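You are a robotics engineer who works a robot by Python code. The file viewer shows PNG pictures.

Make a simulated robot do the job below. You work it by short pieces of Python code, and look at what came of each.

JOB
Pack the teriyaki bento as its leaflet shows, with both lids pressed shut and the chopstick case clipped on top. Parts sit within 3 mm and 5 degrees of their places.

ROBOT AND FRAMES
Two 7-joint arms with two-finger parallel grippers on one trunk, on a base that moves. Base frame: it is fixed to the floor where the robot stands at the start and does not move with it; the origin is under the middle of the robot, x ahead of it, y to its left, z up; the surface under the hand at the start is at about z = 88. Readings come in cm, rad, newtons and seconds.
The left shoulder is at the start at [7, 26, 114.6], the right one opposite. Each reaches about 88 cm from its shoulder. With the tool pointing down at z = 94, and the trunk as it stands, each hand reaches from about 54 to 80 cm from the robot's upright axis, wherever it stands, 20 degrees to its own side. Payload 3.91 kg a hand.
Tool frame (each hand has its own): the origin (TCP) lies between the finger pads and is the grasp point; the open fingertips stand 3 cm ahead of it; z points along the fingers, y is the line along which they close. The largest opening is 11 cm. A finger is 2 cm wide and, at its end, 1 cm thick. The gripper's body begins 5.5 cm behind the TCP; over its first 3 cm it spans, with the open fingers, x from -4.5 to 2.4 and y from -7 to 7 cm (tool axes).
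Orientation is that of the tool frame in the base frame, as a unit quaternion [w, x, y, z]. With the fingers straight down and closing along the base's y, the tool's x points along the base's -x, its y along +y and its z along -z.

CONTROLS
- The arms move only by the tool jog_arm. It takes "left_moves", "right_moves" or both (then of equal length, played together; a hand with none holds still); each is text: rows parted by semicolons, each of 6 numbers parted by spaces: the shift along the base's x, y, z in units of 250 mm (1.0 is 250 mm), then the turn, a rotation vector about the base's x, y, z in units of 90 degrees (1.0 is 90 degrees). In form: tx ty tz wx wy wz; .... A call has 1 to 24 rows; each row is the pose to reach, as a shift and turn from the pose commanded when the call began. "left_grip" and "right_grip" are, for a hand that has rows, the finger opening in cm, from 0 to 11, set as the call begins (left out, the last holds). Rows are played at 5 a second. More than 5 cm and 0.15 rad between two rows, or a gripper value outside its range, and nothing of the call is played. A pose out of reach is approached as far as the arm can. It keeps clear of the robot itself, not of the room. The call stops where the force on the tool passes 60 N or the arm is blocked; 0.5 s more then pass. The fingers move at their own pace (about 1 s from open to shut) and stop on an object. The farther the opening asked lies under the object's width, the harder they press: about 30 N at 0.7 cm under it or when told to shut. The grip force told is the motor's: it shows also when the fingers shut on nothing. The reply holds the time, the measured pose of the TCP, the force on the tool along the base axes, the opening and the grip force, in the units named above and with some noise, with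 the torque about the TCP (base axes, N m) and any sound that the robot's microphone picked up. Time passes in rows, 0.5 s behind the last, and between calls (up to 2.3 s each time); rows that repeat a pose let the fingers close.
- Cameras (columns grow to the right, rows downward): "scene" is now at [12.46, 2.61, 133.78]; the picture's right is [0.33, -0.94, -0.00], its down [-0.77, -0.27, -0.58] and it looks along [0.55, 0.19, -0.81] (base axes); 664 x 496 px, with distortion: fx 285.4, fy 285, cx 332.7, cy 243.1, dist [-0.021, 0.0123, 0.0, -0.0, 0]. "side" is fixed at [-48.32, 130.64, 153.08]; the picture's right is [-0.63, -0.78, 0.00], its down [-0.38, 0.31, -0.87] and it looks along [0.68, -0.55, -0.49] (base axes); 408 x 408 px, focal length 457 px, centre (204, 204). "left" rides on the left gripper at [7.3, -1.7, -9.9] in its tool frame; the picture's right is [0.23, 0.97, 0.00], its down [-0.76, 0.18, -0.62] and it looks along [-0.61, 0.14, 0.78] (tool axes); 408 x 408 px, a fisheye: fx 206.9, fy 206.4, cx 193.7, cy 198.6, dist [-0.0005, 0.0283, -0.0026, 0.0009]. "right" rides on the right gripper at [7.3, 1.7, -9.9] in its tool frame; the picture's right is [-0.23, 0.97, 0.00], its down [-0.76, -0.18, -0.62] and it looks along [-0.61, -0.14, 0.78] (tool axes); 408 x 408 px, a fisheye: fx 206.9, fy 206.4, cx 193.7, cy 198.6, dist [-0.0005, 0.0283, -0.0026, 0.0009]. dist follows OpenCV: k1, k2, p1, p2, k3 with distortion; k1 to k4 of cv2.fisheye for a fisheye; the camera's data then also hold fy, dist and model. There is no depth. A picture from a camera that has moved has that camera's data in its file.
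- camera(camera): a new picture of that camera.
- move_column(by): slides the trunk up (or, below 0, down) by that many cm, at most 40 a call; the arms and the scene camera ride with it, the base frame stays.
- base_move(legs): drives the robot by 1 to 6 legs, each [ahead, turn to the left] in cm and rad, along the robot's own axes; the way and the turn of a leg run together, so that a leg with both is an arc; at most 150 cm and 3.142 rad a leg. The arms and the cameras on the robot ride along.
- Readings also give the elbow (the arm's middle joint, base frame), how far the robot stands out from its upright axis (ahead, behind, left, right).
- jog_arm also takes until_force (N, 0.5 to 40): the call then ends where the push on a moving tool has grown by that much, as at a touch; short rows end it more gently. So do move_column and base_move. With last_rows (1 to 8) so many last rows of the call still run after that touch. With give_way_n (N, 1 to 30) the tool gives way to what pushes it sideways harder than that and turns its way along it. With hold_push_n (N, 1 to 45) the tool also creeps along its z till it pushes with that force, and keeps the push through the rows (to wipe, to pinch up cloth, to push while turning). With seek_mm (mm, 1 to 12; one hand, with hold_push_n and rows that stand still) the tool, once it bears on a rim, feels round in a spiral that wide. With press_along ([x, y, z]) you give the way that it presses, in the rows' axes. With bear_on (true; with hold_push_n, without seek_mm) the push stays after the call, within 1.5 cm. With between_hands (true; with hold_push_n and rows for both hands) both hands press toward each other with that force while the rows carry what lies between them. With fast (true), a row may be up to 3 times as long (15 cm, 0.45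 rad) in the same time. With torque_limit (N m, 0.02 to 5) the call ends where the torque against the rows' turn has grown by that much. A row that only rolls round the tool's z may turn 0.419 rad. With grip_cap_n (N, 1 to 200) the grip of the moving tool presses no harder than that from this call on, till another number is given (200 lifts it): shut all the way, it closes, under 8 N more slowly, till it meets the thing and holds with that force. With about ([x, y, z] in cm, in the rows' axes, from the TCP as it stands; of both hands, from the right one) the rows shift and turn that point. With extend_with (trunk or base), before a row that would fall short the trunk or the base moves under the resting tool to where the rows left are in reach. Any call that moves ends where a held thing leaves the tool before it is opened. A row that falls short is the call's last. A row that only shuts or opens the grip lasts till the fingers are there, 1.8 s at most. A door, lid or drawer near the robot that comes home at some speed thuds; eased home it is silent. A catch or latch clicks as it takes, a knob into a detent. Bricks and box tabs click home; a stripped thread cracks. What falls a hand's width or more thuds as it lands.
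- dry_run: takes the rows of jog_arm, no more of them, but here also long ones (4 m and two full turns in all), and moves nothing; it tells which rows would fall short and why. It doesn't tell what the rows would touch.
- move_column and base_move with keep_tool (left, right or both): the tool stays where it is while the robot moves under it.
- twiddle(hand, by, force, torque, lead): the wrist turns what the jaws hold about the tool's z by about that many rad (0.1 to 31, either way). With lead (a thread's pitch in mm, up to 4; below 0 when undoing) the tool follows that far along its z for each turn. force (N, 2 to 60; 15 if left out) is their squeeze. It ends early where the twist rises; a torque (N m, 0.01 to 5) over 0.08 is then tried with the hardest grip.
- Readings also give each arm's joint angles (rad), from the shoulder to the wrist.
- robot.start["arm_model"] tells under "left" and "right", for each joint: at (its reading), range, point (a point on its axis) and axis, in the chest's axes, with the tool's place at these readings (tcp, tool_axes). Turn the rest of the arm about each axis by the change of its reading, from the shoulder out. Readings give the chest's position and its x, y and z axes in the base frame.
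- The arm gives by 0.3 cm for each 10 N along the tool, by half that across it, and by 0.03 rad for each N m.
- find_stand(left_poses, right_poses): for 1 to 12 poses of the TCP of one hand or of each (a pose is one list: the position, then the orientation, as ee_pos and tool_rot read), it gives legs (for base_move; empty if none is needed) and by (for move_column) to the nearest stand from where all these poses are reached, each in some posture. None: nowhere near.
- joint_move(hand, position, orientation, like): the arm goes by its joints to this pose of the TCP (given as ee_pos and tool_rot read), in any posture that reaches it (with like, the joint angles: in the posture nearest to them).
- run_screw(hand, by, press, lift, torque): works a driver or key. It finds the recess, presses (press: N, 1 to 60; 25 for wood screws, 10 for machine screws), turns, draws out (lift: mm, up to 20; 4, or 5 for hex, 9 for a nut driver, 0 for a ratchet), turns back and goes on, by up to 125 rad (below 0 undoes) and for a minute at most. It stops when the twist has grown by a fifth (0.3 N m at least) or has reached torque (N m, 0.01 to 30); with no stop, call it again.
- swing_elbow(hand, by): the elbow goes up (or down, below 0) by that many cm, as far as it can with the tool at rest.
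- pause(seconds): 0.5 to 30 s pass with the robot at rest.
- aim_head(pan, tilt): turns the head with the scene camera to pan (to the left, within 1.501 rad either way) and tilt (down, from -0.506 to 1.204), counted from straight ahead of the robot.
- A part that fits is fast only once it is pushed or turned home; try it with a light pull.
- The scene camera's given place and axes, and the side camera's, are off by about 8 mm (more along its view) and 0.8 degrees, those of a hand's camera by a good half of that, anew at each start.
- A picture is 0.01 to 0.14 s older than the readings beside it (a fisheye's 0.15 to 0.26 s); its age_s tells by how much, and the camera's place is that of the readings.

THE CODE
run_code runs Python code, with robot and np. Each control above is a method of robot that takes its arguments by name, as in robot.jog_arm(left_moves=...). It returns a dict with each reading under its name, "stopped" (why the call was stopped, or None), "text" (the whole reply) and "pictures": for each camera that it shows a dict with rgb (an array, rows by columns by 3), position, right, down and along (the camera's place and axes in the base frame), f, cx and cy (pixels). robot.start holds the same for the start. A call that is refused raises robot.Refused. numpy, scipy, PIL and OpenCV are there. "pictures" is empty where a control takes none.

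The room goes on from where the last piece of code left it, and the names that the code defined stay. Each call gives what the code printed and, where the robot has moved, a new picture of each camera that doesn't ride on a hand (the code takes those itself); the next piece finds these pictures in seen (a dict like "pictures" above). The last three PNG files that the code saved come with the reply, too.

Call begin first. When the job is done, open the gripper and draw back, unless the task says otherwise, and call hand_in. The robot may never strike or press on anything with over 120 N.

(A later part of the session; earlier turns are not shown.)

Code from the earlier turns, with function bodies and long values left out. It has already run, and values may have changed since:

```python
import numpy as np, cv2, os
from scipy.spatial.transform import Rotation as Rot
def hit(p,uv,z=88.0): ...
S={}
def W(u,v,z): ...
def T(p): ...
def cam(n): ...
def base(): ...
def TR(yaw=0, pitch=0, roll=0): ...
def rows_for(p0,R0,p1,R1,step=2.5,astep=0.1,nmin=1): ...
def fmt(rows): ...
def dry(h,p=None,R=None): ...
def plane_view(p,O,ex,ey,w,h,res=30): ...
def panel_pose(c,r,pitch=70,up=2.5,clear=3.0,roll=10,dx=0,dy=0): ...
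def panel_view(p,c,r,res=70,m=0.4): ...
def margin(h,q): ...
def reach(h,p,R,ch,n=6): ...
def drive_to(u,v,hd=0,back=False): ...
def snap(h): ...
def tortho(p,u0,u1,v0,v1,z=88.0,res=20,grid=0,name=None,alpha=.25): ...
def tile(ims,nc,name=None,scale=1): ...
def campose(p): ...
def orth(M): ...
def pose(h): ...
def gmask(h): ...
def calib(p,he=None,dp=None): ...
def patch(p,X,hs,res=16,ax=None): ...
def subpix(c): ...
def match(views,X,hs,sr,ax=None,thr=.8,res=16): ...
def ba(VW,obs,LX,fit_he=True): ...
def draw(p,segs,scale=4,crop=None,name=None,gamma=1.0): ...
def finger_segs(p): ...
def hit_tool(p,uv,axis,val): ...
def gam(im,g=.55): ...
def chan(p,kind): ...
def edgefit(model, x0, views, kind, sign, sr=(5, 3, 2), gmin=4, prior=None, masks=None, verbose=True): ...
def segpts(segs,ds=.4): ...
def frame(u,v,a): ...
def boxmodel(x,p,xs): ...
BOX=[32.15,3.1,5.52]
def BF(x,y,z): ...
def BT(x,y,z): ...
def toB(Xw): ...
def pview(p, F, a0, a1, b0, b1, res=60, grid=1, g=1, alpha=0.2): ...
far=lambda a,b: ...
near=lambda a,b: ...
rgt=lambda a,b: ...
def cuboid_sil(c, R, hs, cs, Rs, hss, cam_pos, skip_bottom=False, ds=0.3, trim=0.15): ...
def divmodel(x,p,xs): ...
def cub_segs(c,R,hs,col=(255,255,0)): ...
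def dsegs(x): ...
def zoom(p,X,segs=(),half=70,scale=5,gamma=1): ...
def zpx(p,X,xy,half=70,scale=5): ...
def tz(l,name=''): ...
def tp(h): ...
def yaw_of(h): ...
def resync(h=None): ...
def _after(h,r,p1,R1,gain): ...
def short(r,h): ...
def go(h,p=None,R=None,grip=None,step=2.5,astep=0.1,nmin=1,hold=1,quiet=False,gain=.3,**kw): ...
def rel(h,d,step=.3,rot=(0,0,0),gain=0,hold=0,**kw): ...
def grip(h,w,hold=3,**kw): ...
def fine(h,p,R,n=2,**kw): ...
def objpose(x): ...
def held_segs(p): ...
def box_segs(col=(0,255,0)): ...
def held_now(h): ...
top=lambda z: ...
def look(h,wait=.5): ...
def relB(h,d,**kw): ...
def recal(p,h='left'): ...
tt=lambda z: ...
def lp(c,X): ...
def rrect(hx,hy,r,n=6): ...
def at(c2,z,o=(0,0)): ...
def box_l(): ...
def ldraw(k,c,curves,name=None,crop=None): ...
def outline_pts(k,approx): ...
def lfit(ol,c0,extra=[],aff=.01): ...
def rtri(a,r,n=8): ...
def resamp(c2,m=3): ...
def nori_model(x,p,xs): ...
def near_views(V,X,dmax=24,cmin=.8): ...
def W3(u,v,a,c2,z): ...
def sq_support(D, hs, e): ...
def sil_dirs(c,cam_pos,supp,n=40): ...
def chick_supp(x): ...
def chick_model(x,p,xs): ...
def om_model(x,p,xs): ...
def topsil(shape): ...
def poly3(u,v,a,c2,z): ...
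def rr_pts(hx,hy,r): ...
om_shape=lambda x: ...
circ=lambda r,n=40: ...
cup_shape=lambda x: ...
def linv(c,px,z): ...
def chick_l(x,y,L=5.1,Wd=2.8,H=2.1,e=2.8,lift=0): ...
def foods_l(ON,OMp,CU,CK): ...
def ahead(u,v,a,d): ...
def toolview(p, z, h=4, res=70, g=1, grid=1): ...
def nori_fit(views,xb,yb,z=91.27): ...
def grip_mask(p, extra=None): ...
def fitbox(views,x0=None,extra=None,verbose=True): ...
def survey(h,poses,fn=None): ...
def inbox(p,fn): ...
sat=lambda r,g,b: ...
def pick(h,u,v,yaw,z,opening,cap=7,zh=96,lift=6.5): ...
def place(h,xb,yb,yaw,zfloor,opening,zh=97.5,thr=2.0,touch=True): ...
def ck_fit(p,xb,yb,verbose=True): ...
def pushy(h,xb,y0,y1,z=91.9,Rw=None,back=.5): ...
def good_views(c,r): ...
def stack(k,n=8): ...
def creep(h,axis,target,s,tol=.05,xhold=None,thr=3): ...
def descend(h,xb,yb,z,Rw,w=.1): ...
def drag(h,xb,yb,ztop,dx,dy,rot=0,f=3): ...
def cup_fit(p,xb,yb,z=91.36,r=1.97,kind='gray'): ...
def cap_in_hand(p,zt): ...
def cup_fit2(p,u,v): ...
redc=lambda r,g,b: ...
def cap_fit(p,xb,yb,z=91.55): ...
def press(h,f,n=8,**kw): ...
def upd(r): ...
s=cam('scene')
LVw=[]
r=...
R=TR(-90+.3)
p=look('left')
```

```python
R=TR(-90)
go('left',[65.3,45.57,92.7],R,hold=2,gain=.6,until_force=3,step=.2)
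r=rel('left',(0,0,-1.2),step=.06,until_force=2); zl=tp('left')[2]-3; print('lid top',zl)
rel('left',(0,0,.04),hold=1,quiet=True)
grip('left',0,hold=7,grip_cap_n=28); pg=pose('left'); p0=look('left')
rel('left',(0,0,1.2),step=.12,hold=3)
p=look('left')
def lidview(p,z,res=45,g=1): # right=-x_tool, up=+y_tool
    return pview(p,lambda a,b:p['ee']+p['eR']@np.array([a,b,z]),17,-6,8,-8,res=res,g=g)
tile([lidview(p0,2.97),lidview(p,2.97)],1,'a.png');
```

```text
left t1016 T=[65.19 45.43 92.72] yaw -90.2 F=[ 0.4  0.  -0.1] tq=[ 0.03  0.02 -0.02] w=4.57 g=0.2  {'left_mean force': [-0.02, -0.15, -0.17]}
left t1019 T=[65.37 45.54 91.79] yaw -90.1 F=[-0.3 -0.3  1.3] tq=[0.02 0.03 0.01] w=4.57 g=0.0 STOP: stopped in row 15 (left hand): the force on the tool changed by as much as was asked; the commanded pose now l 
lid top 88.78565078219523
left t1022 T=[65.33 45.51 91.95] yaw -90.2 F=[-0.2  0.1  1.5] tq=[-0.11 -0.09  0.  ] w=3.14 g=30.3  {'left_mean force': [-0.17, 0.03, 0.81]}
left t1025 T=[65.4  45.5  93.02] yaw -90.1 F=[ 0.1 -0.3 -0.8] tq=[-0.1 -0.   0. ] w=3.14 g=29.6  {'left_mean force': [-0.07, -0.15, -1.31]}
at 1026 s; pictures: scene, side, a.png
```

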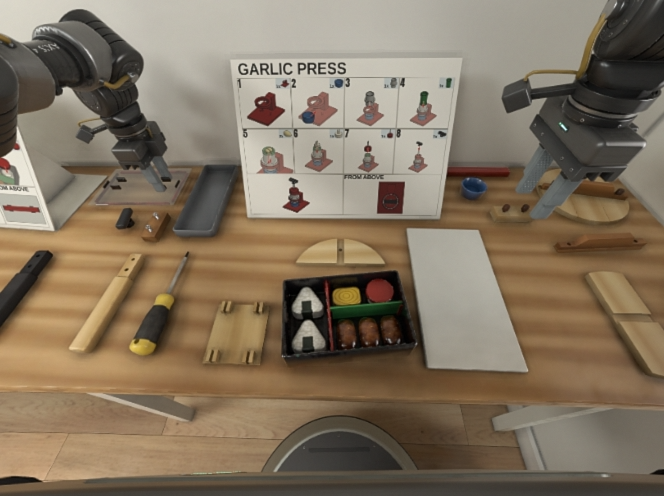

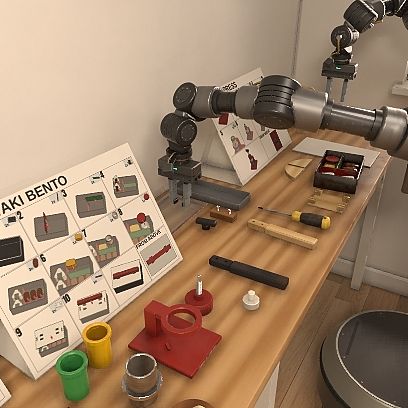

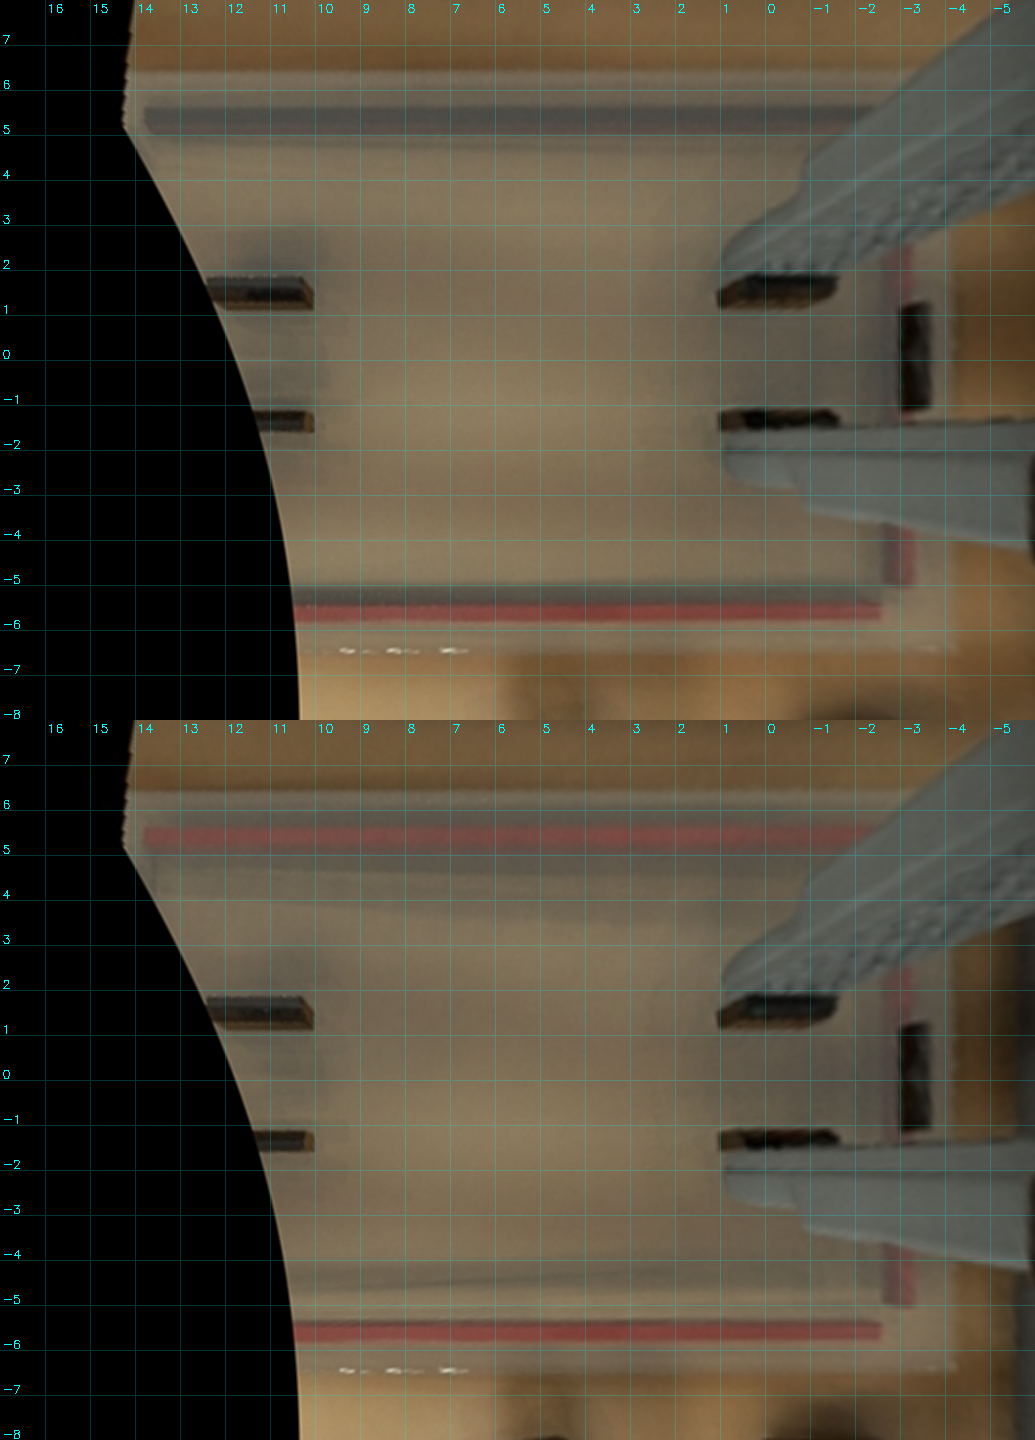

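```python
rel('left',(0,0,7),step=.6,quiet=True)
go('left',[44,38,100.5],R,step=1.2)
go('right',[36,-6,104],TR(-170),grip=11,quiet=True)
V=survey('right',[((-2,1,102),-180),((0,-5,103),-90),((2,5,103),-265)])
for p in V: inbox(p,lambda p:(cap_fit(p,3.45,-6.1,91.62),nori_fit([p],3,6.05),nori_fit([p],-3,6.05)))
go('right',[38,-26,104],TR(-265),quiet=True)
p=look('left')
tile([lidview(p,2.97)],1,'a.png');
print(dry('left',BT(0,-5.5,100),TR(BOX[2]-90)))
```

```text
left t1033 T=[ 43.86  38.1  100.6 ] yaw -90.0 F=[-0.8  0.2 -1.1] tq=[-0.07  0.06  0.  ] w=3.14 g=29.7  
box [32.09  2.83  5.97] [0.06 0.06 0.1 ]
cap [ 3.51 -6.23] [36.24 -2.92  2.27 91.62]
onigiri centre in box [2.96 6.06] turn 0.6
onigiri centre in box [-3.04  6.07] turn -1.0
cap [ 3.52 -6.07] [36.29 -2.92  2.29 91.62]
onigiri centre in box [2.96 6.13] turn 0.8
onigiri centre in box [-3.03  6.11] turn -0.5
cap [ 3.53 -6.19] [36.17 -2.97  2.29 91.62]
onigiri centre in box [2.98 6.07] turn 1.0
onigiri centre in box [-3.    6.05] turn -0.4
every row is in reach
at 1054 s; pictures: scene, side, a.png
```

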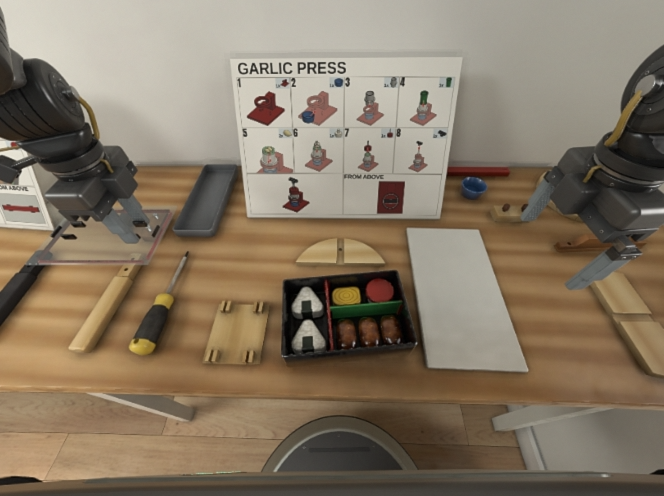

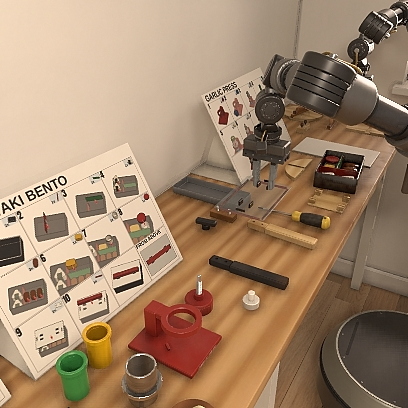

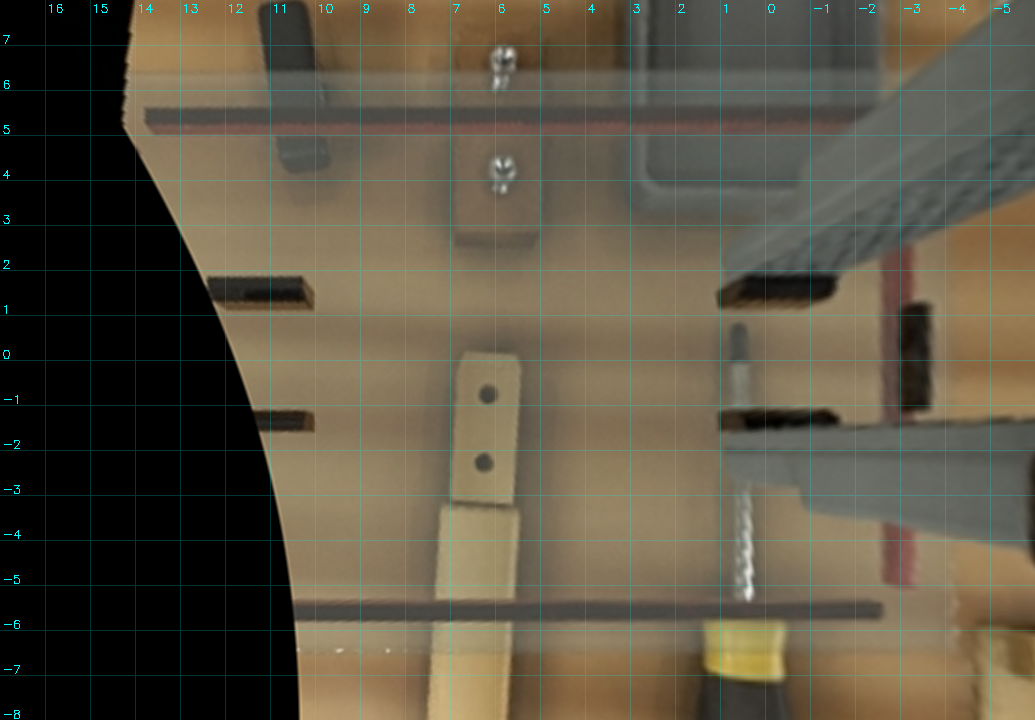

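```python
R=TR(BOX[2]+.08-90)
go('left',BT(0,-5.48,100.5),R,step=1.2,quiet=True)
go('left',BT(0,-5.48,98.2),R,step=.5,quiet=True,hold=2,gain=.6,until_force=3)
go('left',BT(0,-5.48,97.5),R,step=.2,hold=2,gain=.6,until_force=3)
p=look('left'); print(toB(p['ee']).round(2),toB(p['position']).round(2))
go('right',BT(-1,-19,101),TR(BOX[2]-270)@Rot.from_euler('y',np.radians(-20)).as_matrix(),quiet=True)
q=look('right')
tile([pview(p,top(93.3),11,-11,8,-8,res=60,g=.7)],1,'a.png')
tile([zoom(q,BF(0,-4,93.3),half=100,scale=5,gamma=.7)],1,'b.png');
```

```text
left t1065 T=[32.74 -2.63 97.56] yaw -83.7 F=[ 0.6 -0.1 -0.5] tq=[-0.05  0.01  0.04] w=3.14 g=29.9  {'left_mean force': [-0.0, 0.13, -0.99]}
[ 8.000e-02 -5.500e+00  9.756e+01] [ -1.84   1.82 108.12]
  >> right hand out of reach, approached as far as the arm can : row 5 (row 5: joint 3, 4 at its end (1 is at the shoulder); short by 2.1 cm and 0.07 rad)
FELL SHORT [ 0.81 -1.56  0.5 ] 3.9
right t1068 T=[ 33.89 -17.73 101.5 ] yaw 95.6 F=[-0.4 -0.7  0.7] tq=[-0.02 -0.    0.02] w=11.01 g=0.0 STOP: fell short {'right hand out of reach, approached as far as the arm can': 'row 5 (row 5: joint 3, 4 at its end (1 is at the shoulder); short by 2.1 cm and 0.07 rad)'}
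at 1068 s; pictures: scene, side, a.png, b.png
```

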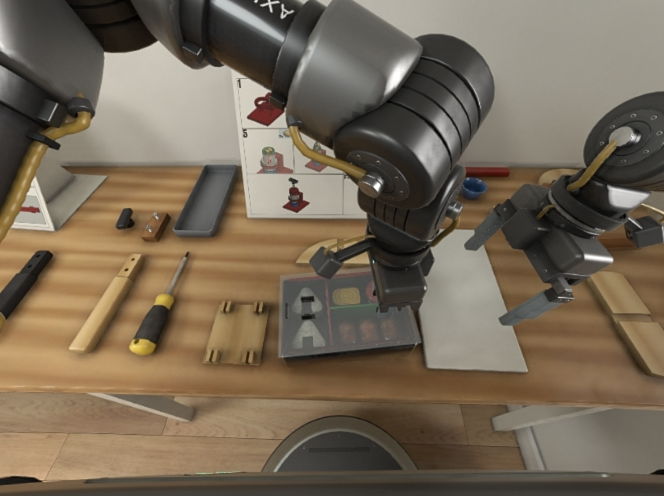

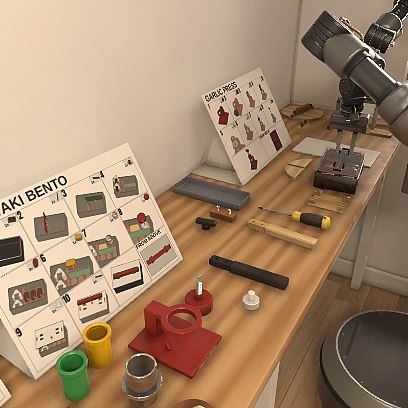

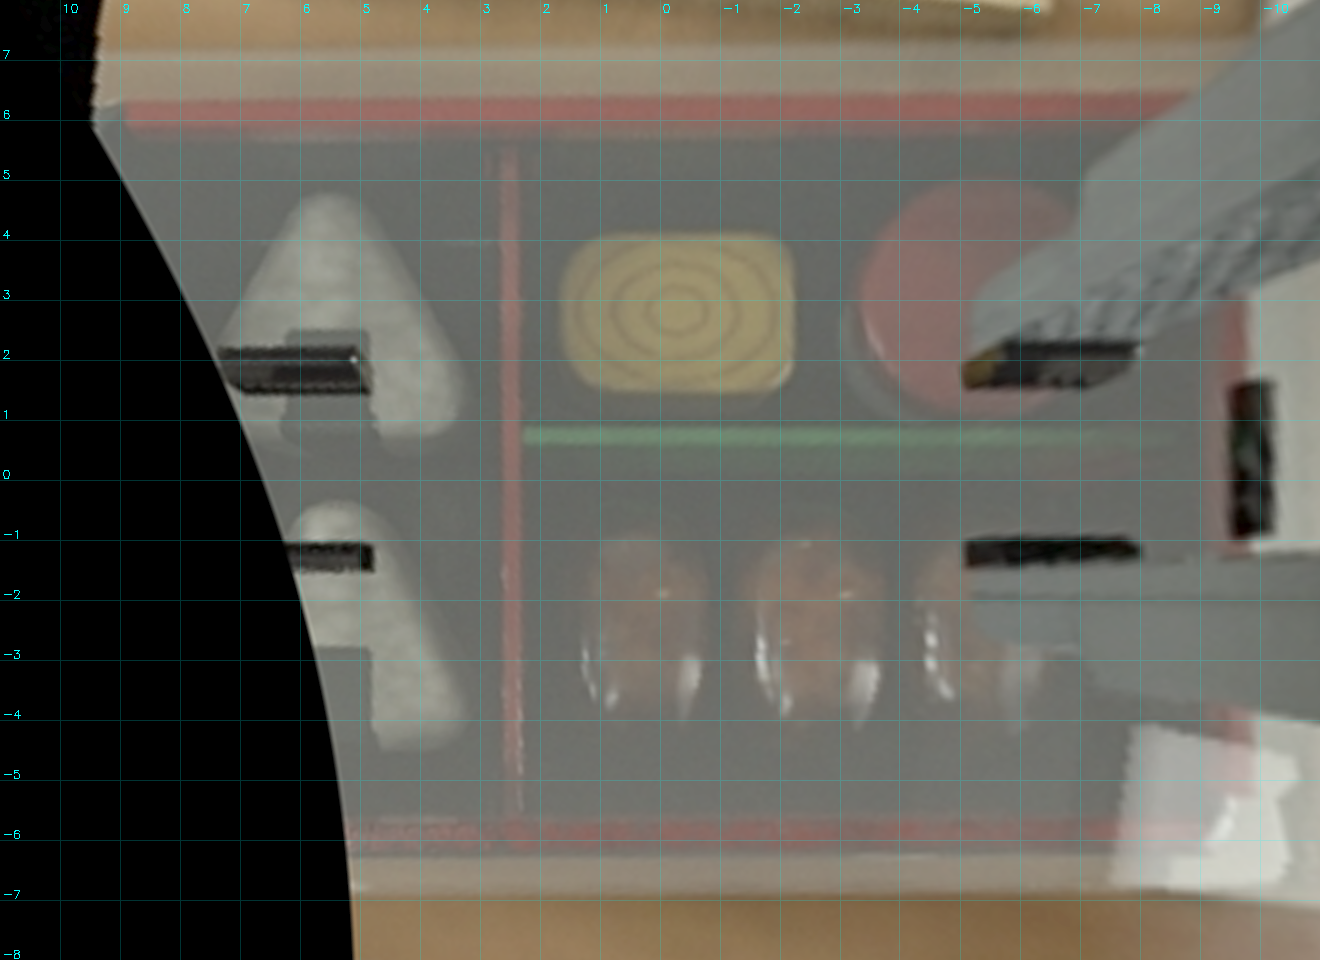

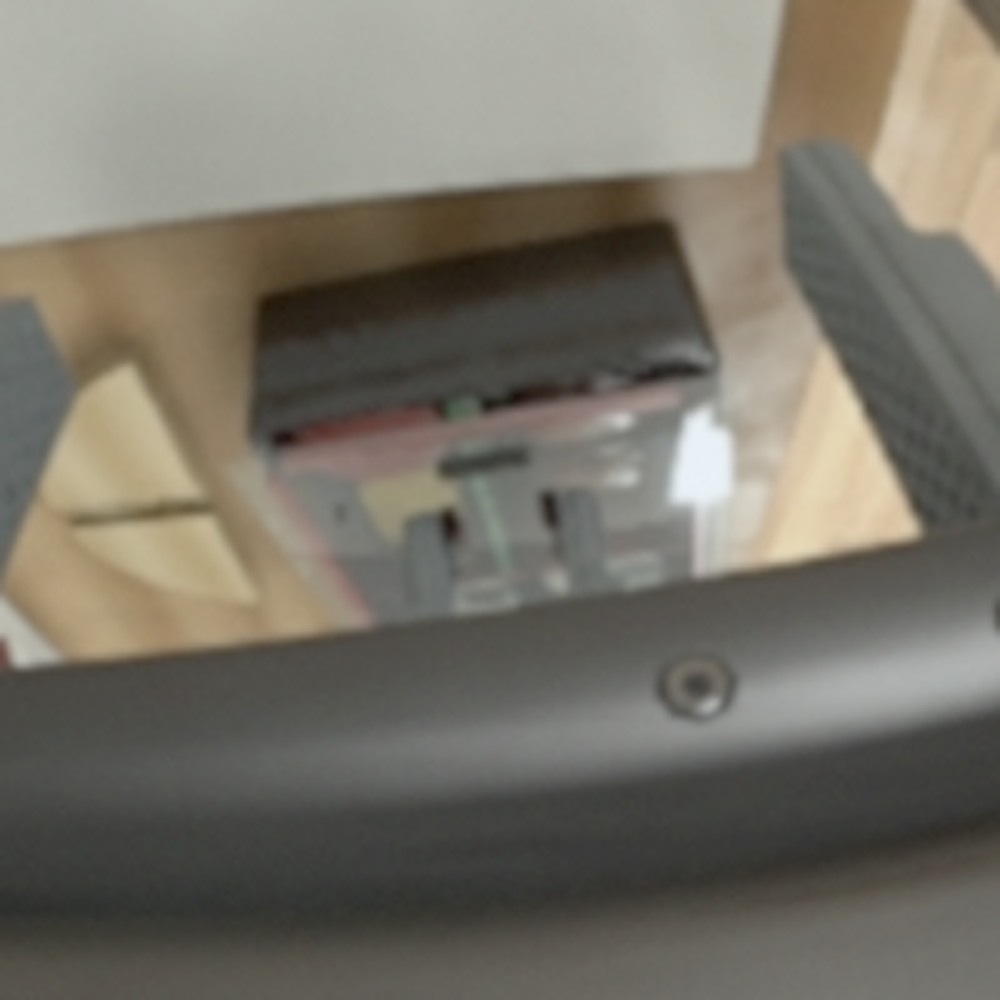

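```python
go('right',[38,-26,104],TR(-265),quiet=True)
relB('left',(-.05,-.04,0),rot=(0,0,-.4),hold=2,quiet=True)
r=rel('left',(0,0,-1.4),step=.06,until_force=4); print(toB(pose('left')[0]).round(2))
p=look('left')
tile([pview(p,top(93.3),11,-11,8,-8,res=50,g=.7)],1,'a.png'); tile([lidview(p,2.97)],1,'b.png');
```

```text
left t1075 T=[32.84 -2.58 96.49] yaw -84.1 F=[-0.4  0.5 -0.2] tq=[-0.12  0.05  0.  ] w=3.14 g=29.7 STOP: stopped in row 20 (left hand): the force on the tool changed by as much as was asked; the commanded pose now l 
[ 0.19 -5.46 96.49]
at 1076 s; pictures: scene, side, a.png, b.png
```

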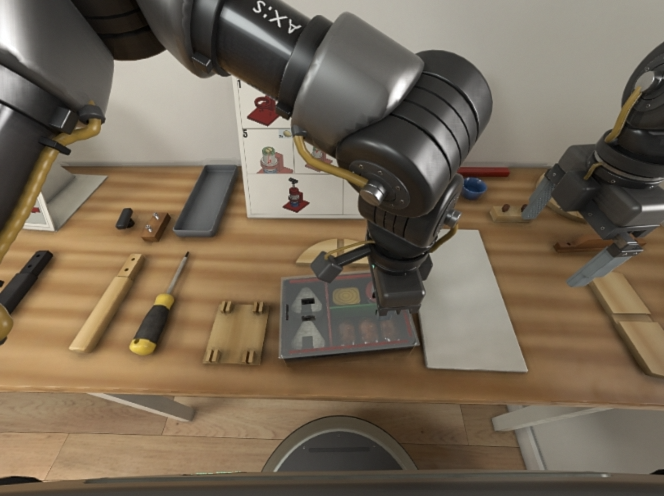

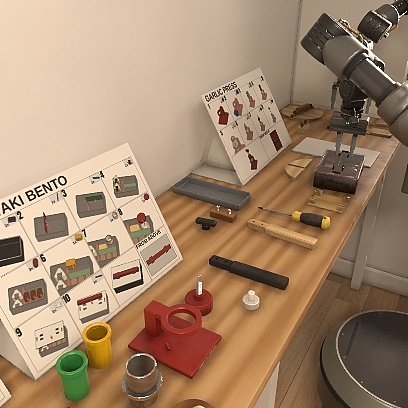

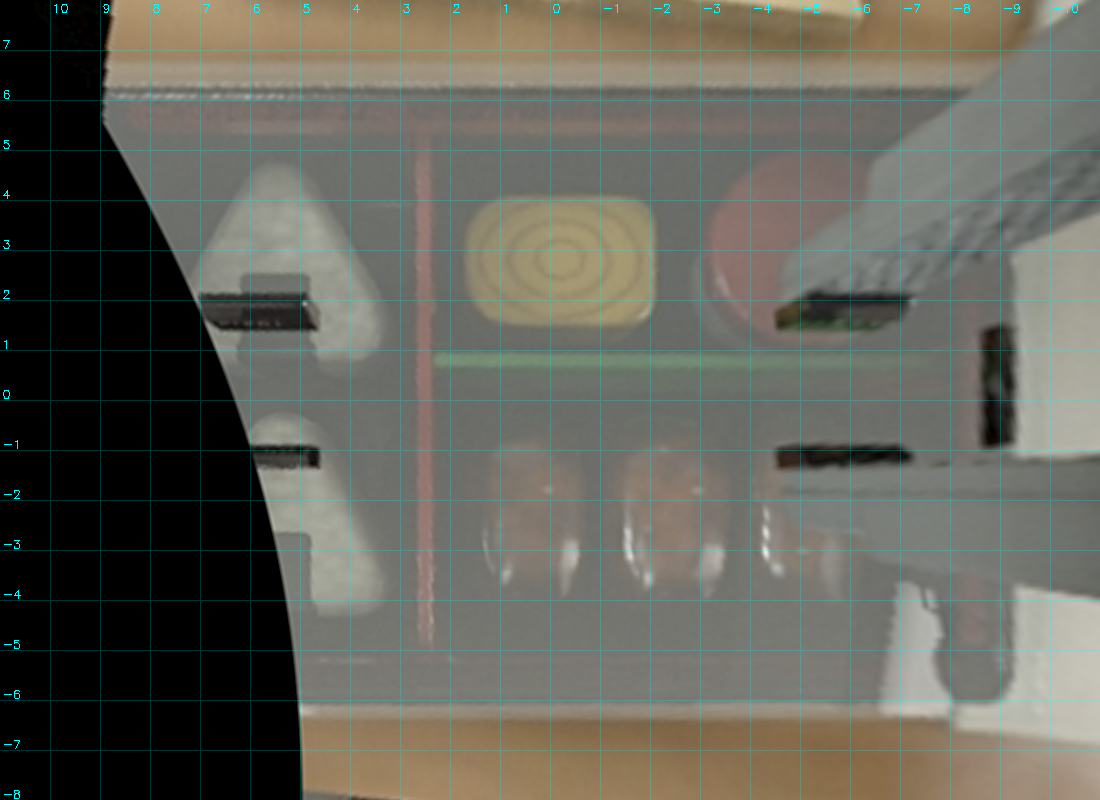

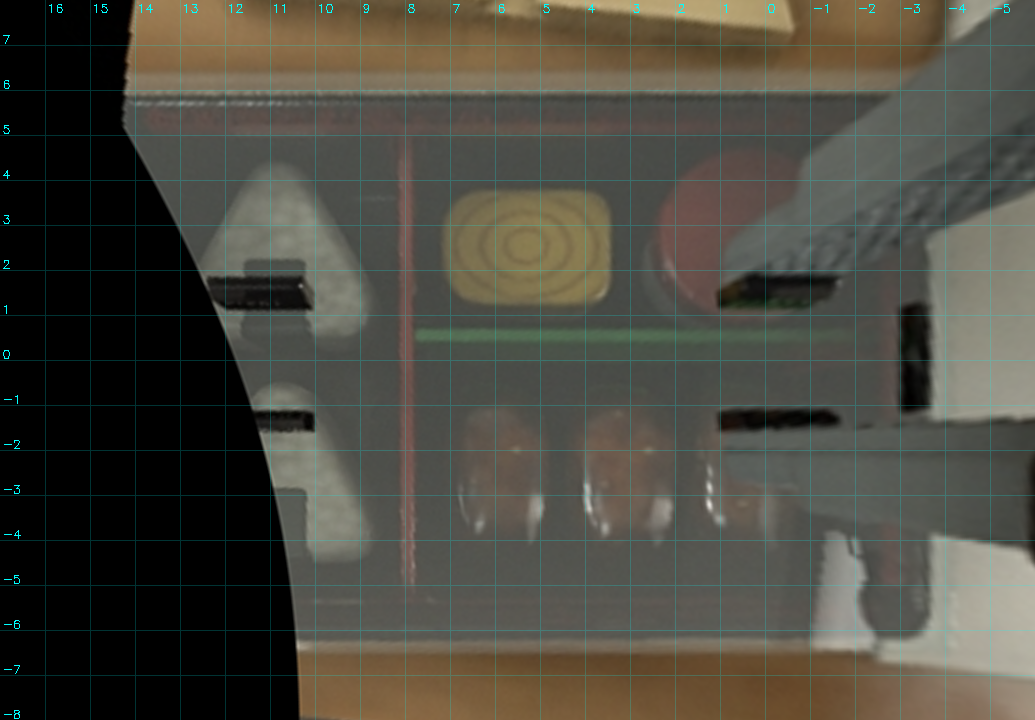

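```python
grip('left',4.4,hold=3)
rel('left',(0,0,2.5),step=.5,quiet=True)
R=TR(BOX[2]-90)
def feel(h,xb,yb,ztop,R,f=None,up=1.8):
    go(h,BT(xb,yb,ztop+3+up),R,grip=0.1,grip_cap_n=30,quiet=True,hold=3,step=1.5)
    go(h,BT(xb,yb,ztop+3.45),R,quiet=True,hold=1,gain=.7,step=.3,until_force=2.5)
    r=rel(h,(0,0,-1),step=.06,until_force=2.5,quiet=True); z=tp(h)[2]-3
    if f:
        press(h,f,n=12); press(h,2,n=8); print('after press',round(tp(h)[2]-3,2))
    print('felt',xb,yb,round(z,2))
    rel(h,(0,0,up),step=.6,quiet=True); return z
feel('left',0,.07,93.5,R,f=35)
```

```text
>> heard : snap
left t1077 T=[32.88 -2.61 96.48] yaw -84.2 F=[-0.5 -0.1 -0.7] tq=[ 0.04 -0.01  0.03] w=4.42 g=0.0  {'left_mean force': [0.07, 0.17, 0.32], 'heard': 'snap'}
left t1084 T=[32.02  2.83 96.53] yaw -84.2 F=[ 0.2 -0.2  0. ] tq=[-0.03 -0.01  0.02] w=0.02 g=23.9 STOP: stopped in row 11 (left hand): the force on the tool changed by as much as was asked; the commanded pose now l 
left t1086 T=[32.05  2.81 96.63] yaw -84.2 F=[ 0.5  2.9 35.3] tq=[ 0.23  0.01 -0.05] w=0.02 g=23.1  {'left_mean force': [0.92, 2.54, 30.73]}
left t1088 T=[32.13  2.78 96.64] yaw -84.1 F=[-0.4  1.4  2.6] tq=[ 0.    0.   -0.03] w=0.02 g=23.6  {'left_mean force': [0.08, 0.81, 5.92]}
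after press 93.64
felt 0 0.07 93.53
at 1089 s; pictures: scene, side
```

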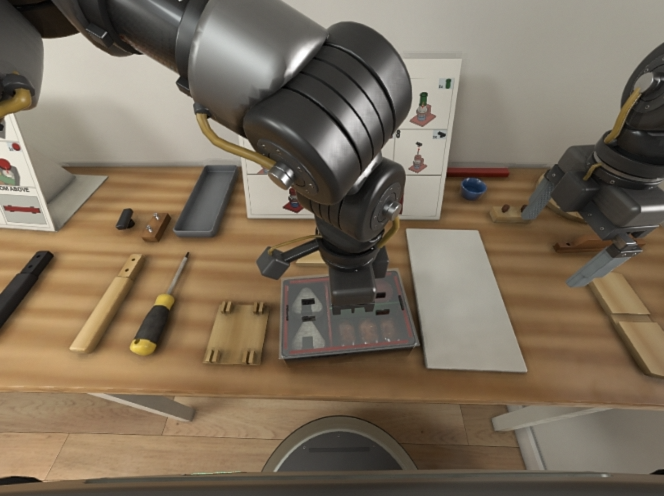

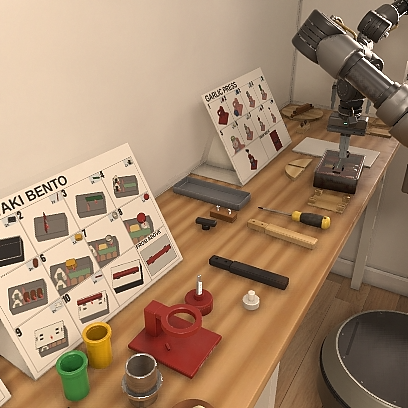

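```python
for xb,yb in ((4,7),(-4,7),(-4,-7),(4,-7)):
    feel('left',xb,yb,93.55,R,f=15,up=2.2)
go('left',BT(0,-3,104),R,grip=11,quiet=True)
p=look('left')
tile([pview(p,top(93.4),11,-11,8,-8,res=55,g=.8)],1,'a.png');
```

```text
left t1095 T=[35.31 10.26 96.61] yaw -84.2 F=[ 0.5 -0.7  0.7] tq=[ 0.01 -0.02  0.01] w=0.02 g=23.3 STOP: stopped in row 7 (left hand): the force on the tool changed by as much as was asked; the commanded pose now li 
left t1097 T=[35.3  10.25 96.59] yaw -84.1 F=[ 2.6  1.8 16.4] tq=[ 0.07 -0.04 -0.01] w=0.02 g=23.8  {'left_mean force': [2.48, 1.46, 13.98]}
left t1099 T=[35.27 10.24 96.59] yaw -84.1 F=[0.3 0.7 2.7] tq=[0.03 0.04 0.01] w=0.02 g=23.7  {'left_mean force': [1.15, 0.47, 4.2]}
after press 93.59
felt 4 7 93.61
left t1106 T=[27.33  9.32 96.62] yaw -84.1 F=[0.2 0.7 0.7] tq=[0.05 0.04 0.  ] w=0.02 g=23.4 STOP: stopped in row 9 (left hand): the force on the tool changed by as much as was asked; the commanded pose now li 
left t1109 T=[27.3   9.29 96.62] yaw -84.1 F=[ 0.   2.2 15.5] tq=[0.07 0.02 0.02] w=0.02 g=23.1  {'left_mean force': [0.29, 1.68, 14.38]}
left t1111 T=[27.22  9.33 96.6 ] yaw -84.1 F=[-0.9 -0.5 -0.3] tq=[-0.    0.04 -0.01] w=0.02 g=23.7  {'left_mean force': [0.07, 0.57, 3.72]}
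after press 93.6
felt -4 7 93.62
left t1119 T=[28.89 -4.43 96.59] yaw -84.1 F=[-0.4 -0.2  0.6] tq=[ 0.01  0.01 -0.01] w=0.02 g=22.8 STOP: stopped in row 9 (left hand): the force on the tool changed by as much as was asked; the commanded pose now li 
left t1121 T=[28.89 -4.48 96.62] yaw -84.1 F=[ 1.8  1.2 14.6] tq=[ 0.07 -0.05 -0.05] w=0.02 g=24.2  {'left_mean force': [2.51, 1.15, 14.42]}
left t1123 T=[28.83 -4.53 96.58] yaw -84.1 F=[-0.9  0.4  2.1] tq=[ 0.    0.   -0.03] w=0.02 g=23.1  {'left_mean force': [0.08, 0.68, 3.8]}
after press 93.58
felt -4 -7 93.59
left t1130 T=[36.78 -3.73 96.6 ] yaw -83.5 F=[-0.9 -0.1  0.4] tq=[0. 0. 0.] w=0.02 g=23.6 STOP: stopped in row 9 (left hand): the force on the tool changed by as much as was asked; the commanded pose now li 
left t1133 T=[36.79 -3.75 96.63] yaw -83.5 F=[-0.6  0.9 16.3] tq=[ 0.07  0.05 -0.04] w=0.02 g=23.3  {'left_mean force': [0.44, -0.29, 13.98]}
left t1134 T=[36.84 -3.85 96.59] yaw -83.6 F=[1.1 0.5 1.7] tq=[ 0.04  0.03 -0.01] w=0.02 g=23.3  {'left_mean force': [-0.09, -1.07, 3.73]}
after press 93.59
felt 4 -7 93.6
at 1138 s; pictures: scene, side, a.png
```

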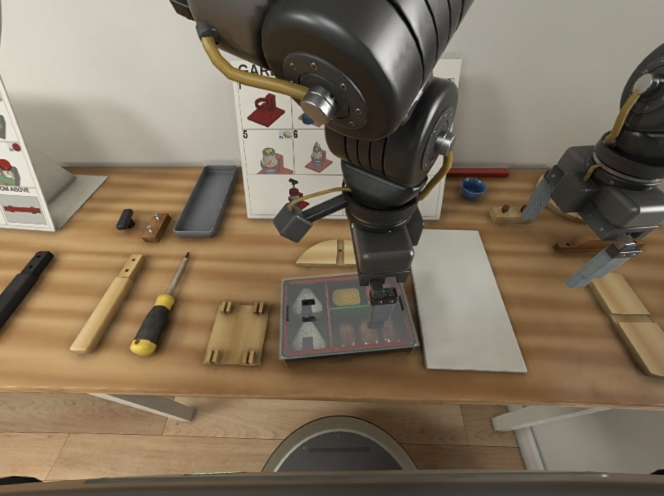

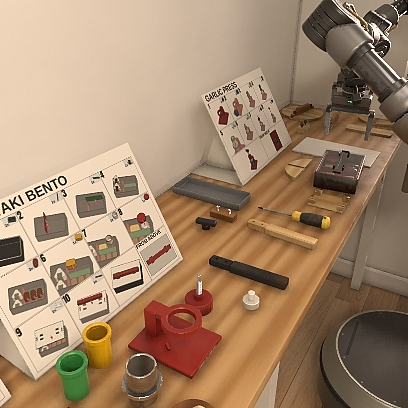

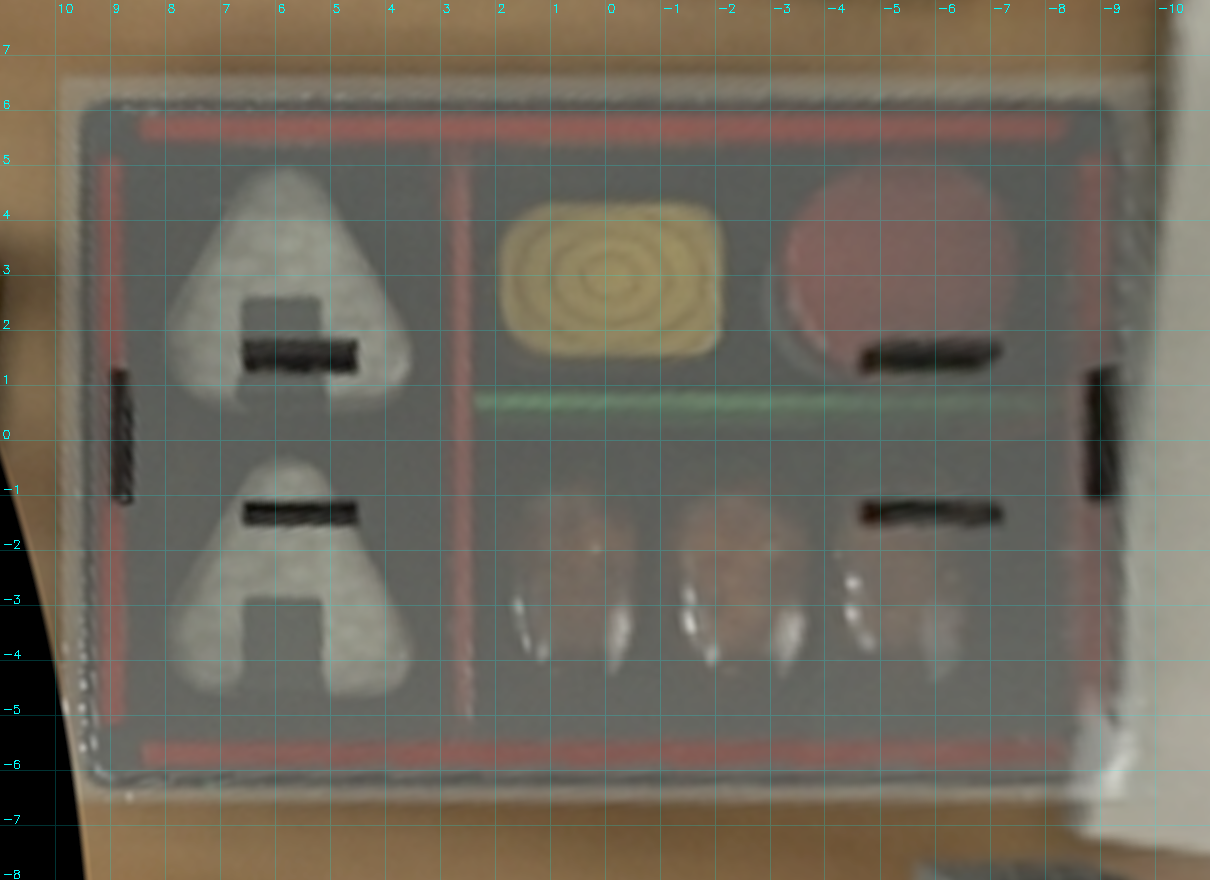

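```python
import inspect
p=cam('scene'); q=cam('side')
from PIL import Image
Image.fromarray(p['rgb']).resize((1328,992),Image.LANCZOS).save('a.png')
Image.fromarray(q['rgb']).resize((1020,1020),Image.LANCZOS).save('b.png')
```

```text
at 1138 s; pictures: a.png, b.png
```

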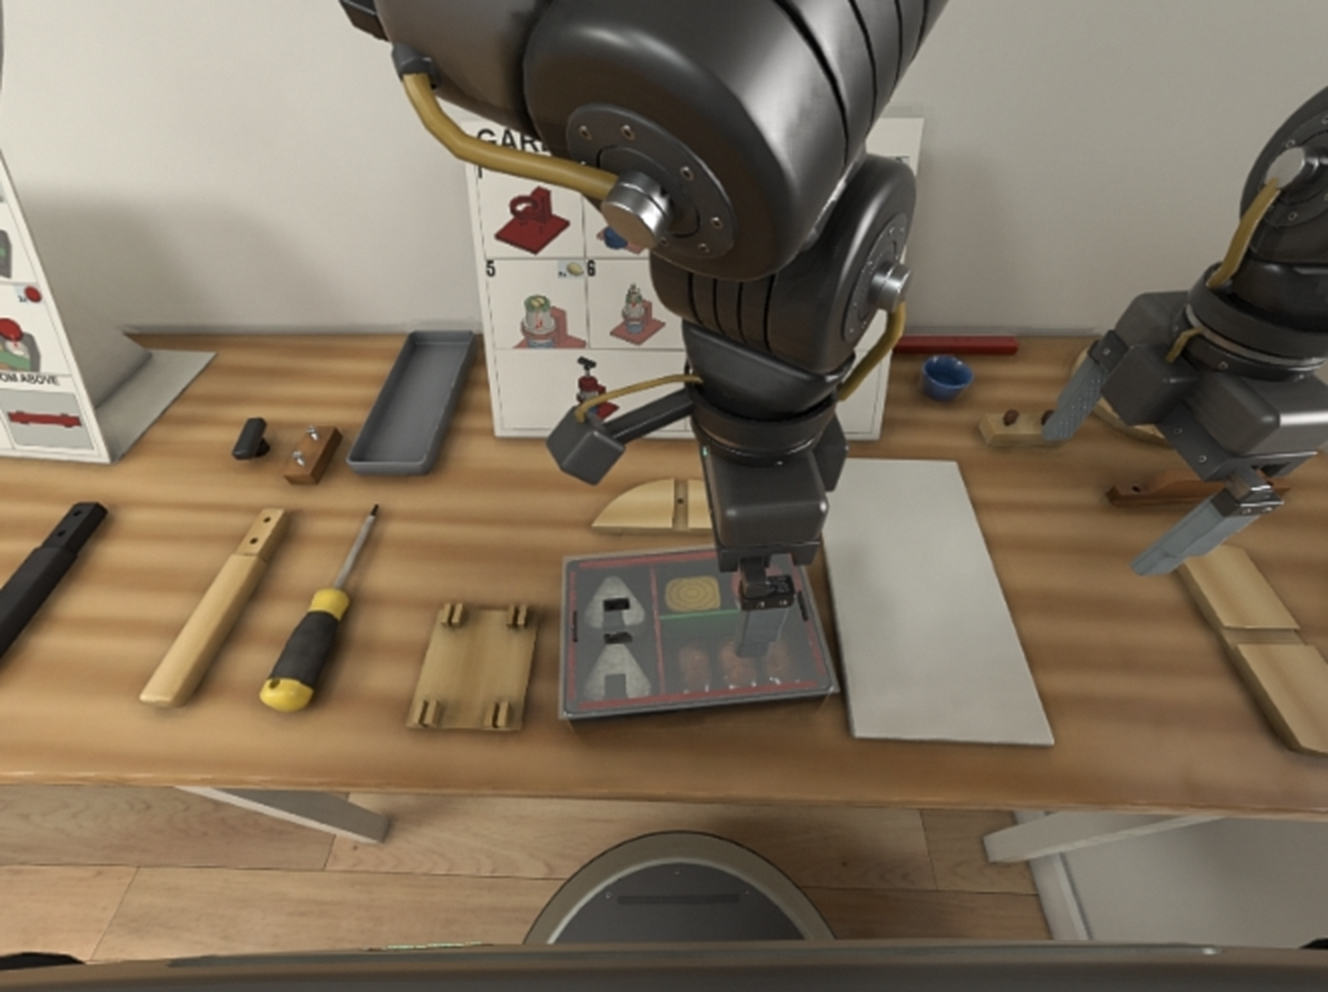

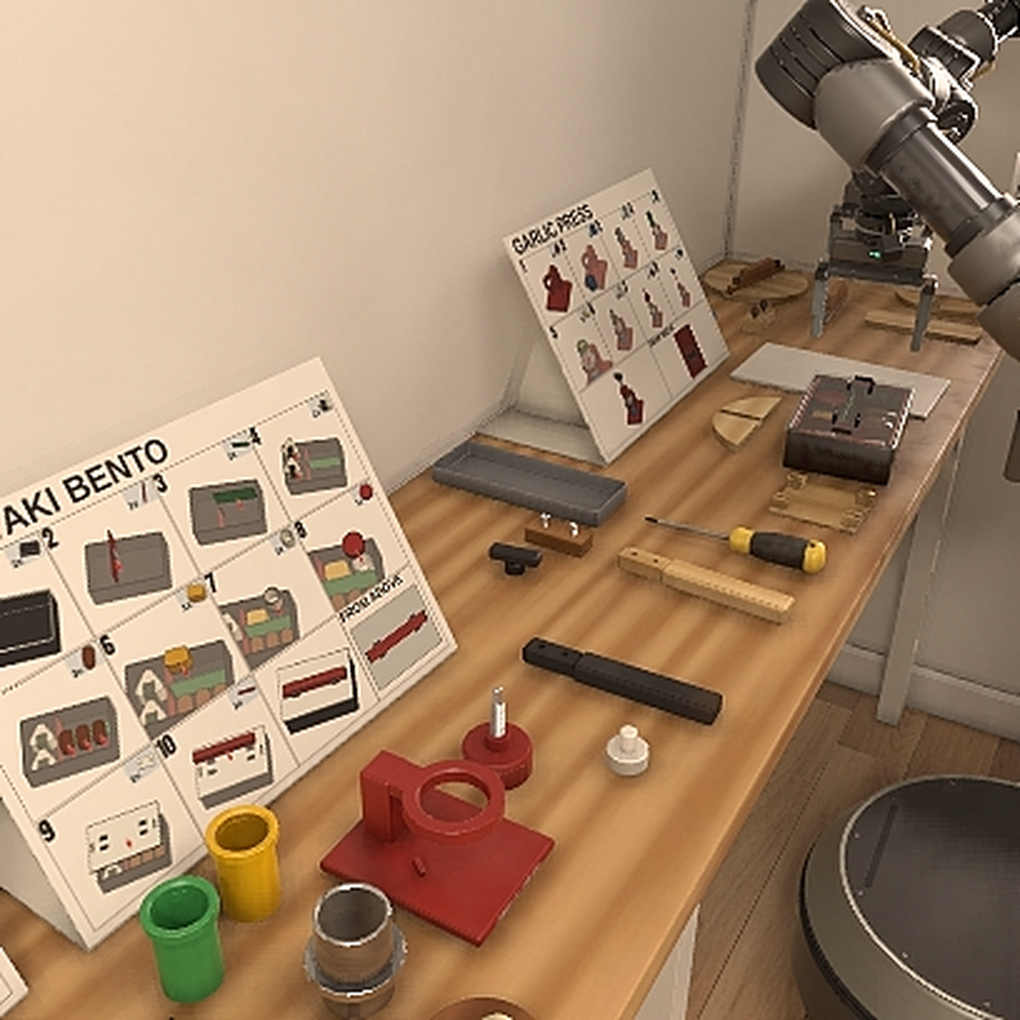

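```python
print(tp('left'),tp('right'))
r=go('left',[36,26,108],TR(-84),step=3)
print(dry('right',[50,-32,106],TR(-180,20)))
print(dry('right',[50,-32,106],TR(-180,0)))
print(S['right_joints'] if 'right_joints' in S else S.keys())
```

```text
[3.24915559e+01 3.52181571e-02 1.04148977e+02] [ 38.01146649 -26.26208435 104.2549692 ]
left t1140 T=[ 35.76  25.81 107.84] yaw -84.2 F=[-0.3 -0.1  0.5] tq=[-0.01  0.01 -0.02] w=11.00 g=0.0  
every row is in reach
every row is in reach
dict_keys(['stopped', 'text', 't', 'left_ee_pos', 'left_tool_rot', 'left_contact_force', 'left_torque', 'left_grip_width', 'left_grasp_force', 'left_joint angles', 'left_elbow', 'right_ee_pos', 'right_tool_rot', 'right_contact_force', 'right_torque', 'right_grip_width', 'right_grasp_force', 'right_joint angles', 'right_elbow', 'trunk travel left (down, up)', 'robot x, y, heading', 'stands out', 'chest position', 'chest axes', 'head pan, tilt', "left joints allow a turn about the tool's z of", 'left_mean force', 'right_mean force', "right joints allow a turn about the tool's z of", 'taken', 'stopped in row 20 (left hand)', 'stopped in row 21 (left hand)', 'stopped in row 6 (left hand)', 'right hand out of reach, approached as far as the arm can', 'stopped in row 18 (right hand)', 'stopped in row 9 (right hand)', 'stopped in row 16 (right hand)', 'stopped in row 8 (right hand)', 'stopped in row 14 (left hand)', 'stopped in row 17 (left hand)', 'stopped in row 6 (right hand)', 'stopped in row 11 (right hand)', 'stopped in row 15 (left hand)', 'stopped in row 18 (left hand)', 'stopped in row 13 (left hand)', 'heard', 'stopped in row 9 (left hand)', 'stopped in row 12 (left hand)', 'stopped in row 10 (left hand)', 'stopped in row 11 (left hand)', 'stopped in row 7 (left hand)'])
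at 1140 s; pictures: scene, side
```

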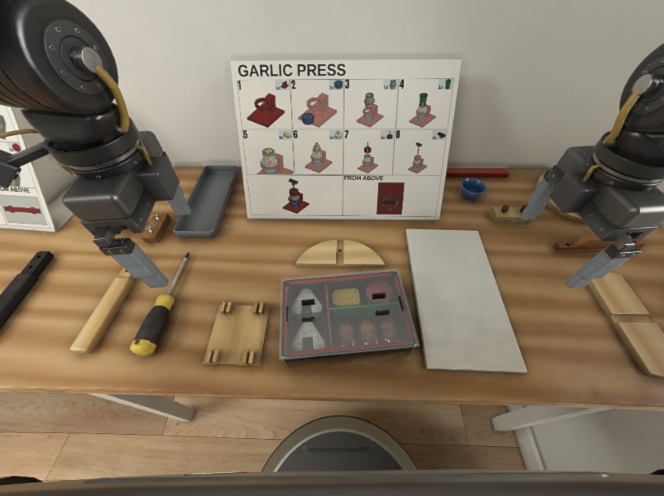

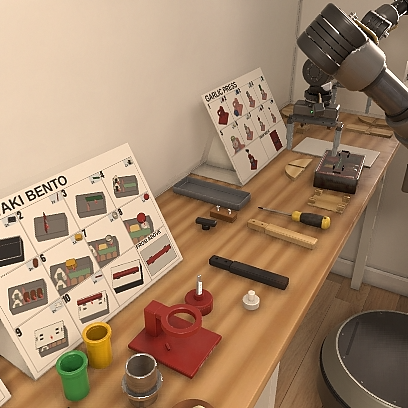

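```python
def LR(yaw,lean,side=0):
    # tool at yaw, then fingers leaned toward +u by lean deg, toward +v by side deg
    return Rot.from_rotvec(W(1,0,0)*np.radians(side)).as_matrix()@Rot.from_rotvec(W(0,1,0)*-np.radians(lean)).as_matrix()@TR(yaw)
print(T(LR(-270,30)[:,2]),T(LR(-270,30)[:,0]),T(LR(-270,30)[:,1]))
print(dry('right',[56,-33,104],LR(-270,30)))
go('right',[48,-33,106],LR(-270,25),step=2)
c1=look('right')
go('right',[57,-35,104],LR(-270,30),step=1.5)
c2=look('right')
tile([c1,c2],2,'a.png',2)
print(T(c1['position']),T(c2['position']),T(np.array(S['right_elbow'])))
```

```text
[ 5.00000000e-01 -2.07496209e-17 -8.66025404e-01] [ 3.13217749e-16 -1.00000000e+00  2.03138240e-16] [-8.66025404e-01 -3.87668511e-16 -5.00000000e-01]
every row is in reach
right t1142 T=[ 48.14 -33.24 106.21] yaw 90.1 F=[ 0.1 -1.   0.2] tq=[-0.03  0.    0.  ] w=11.01 g=0.0  
right t1144 T=[ 57.01 -35.17 104.13] yaw 90.2 F=[0.1 0.6 0.4] tq=[0.03 0.01 0.  ] w=11.01 g=0.1  
[ 42.04189918 -40.42632169 114.32355048] [ 50.25267641 -42.33348403 111.76582884] [ 27.26812526 -51.30031038 129.28      ]
at 1145 s; pictures: scene, side, a.png
```

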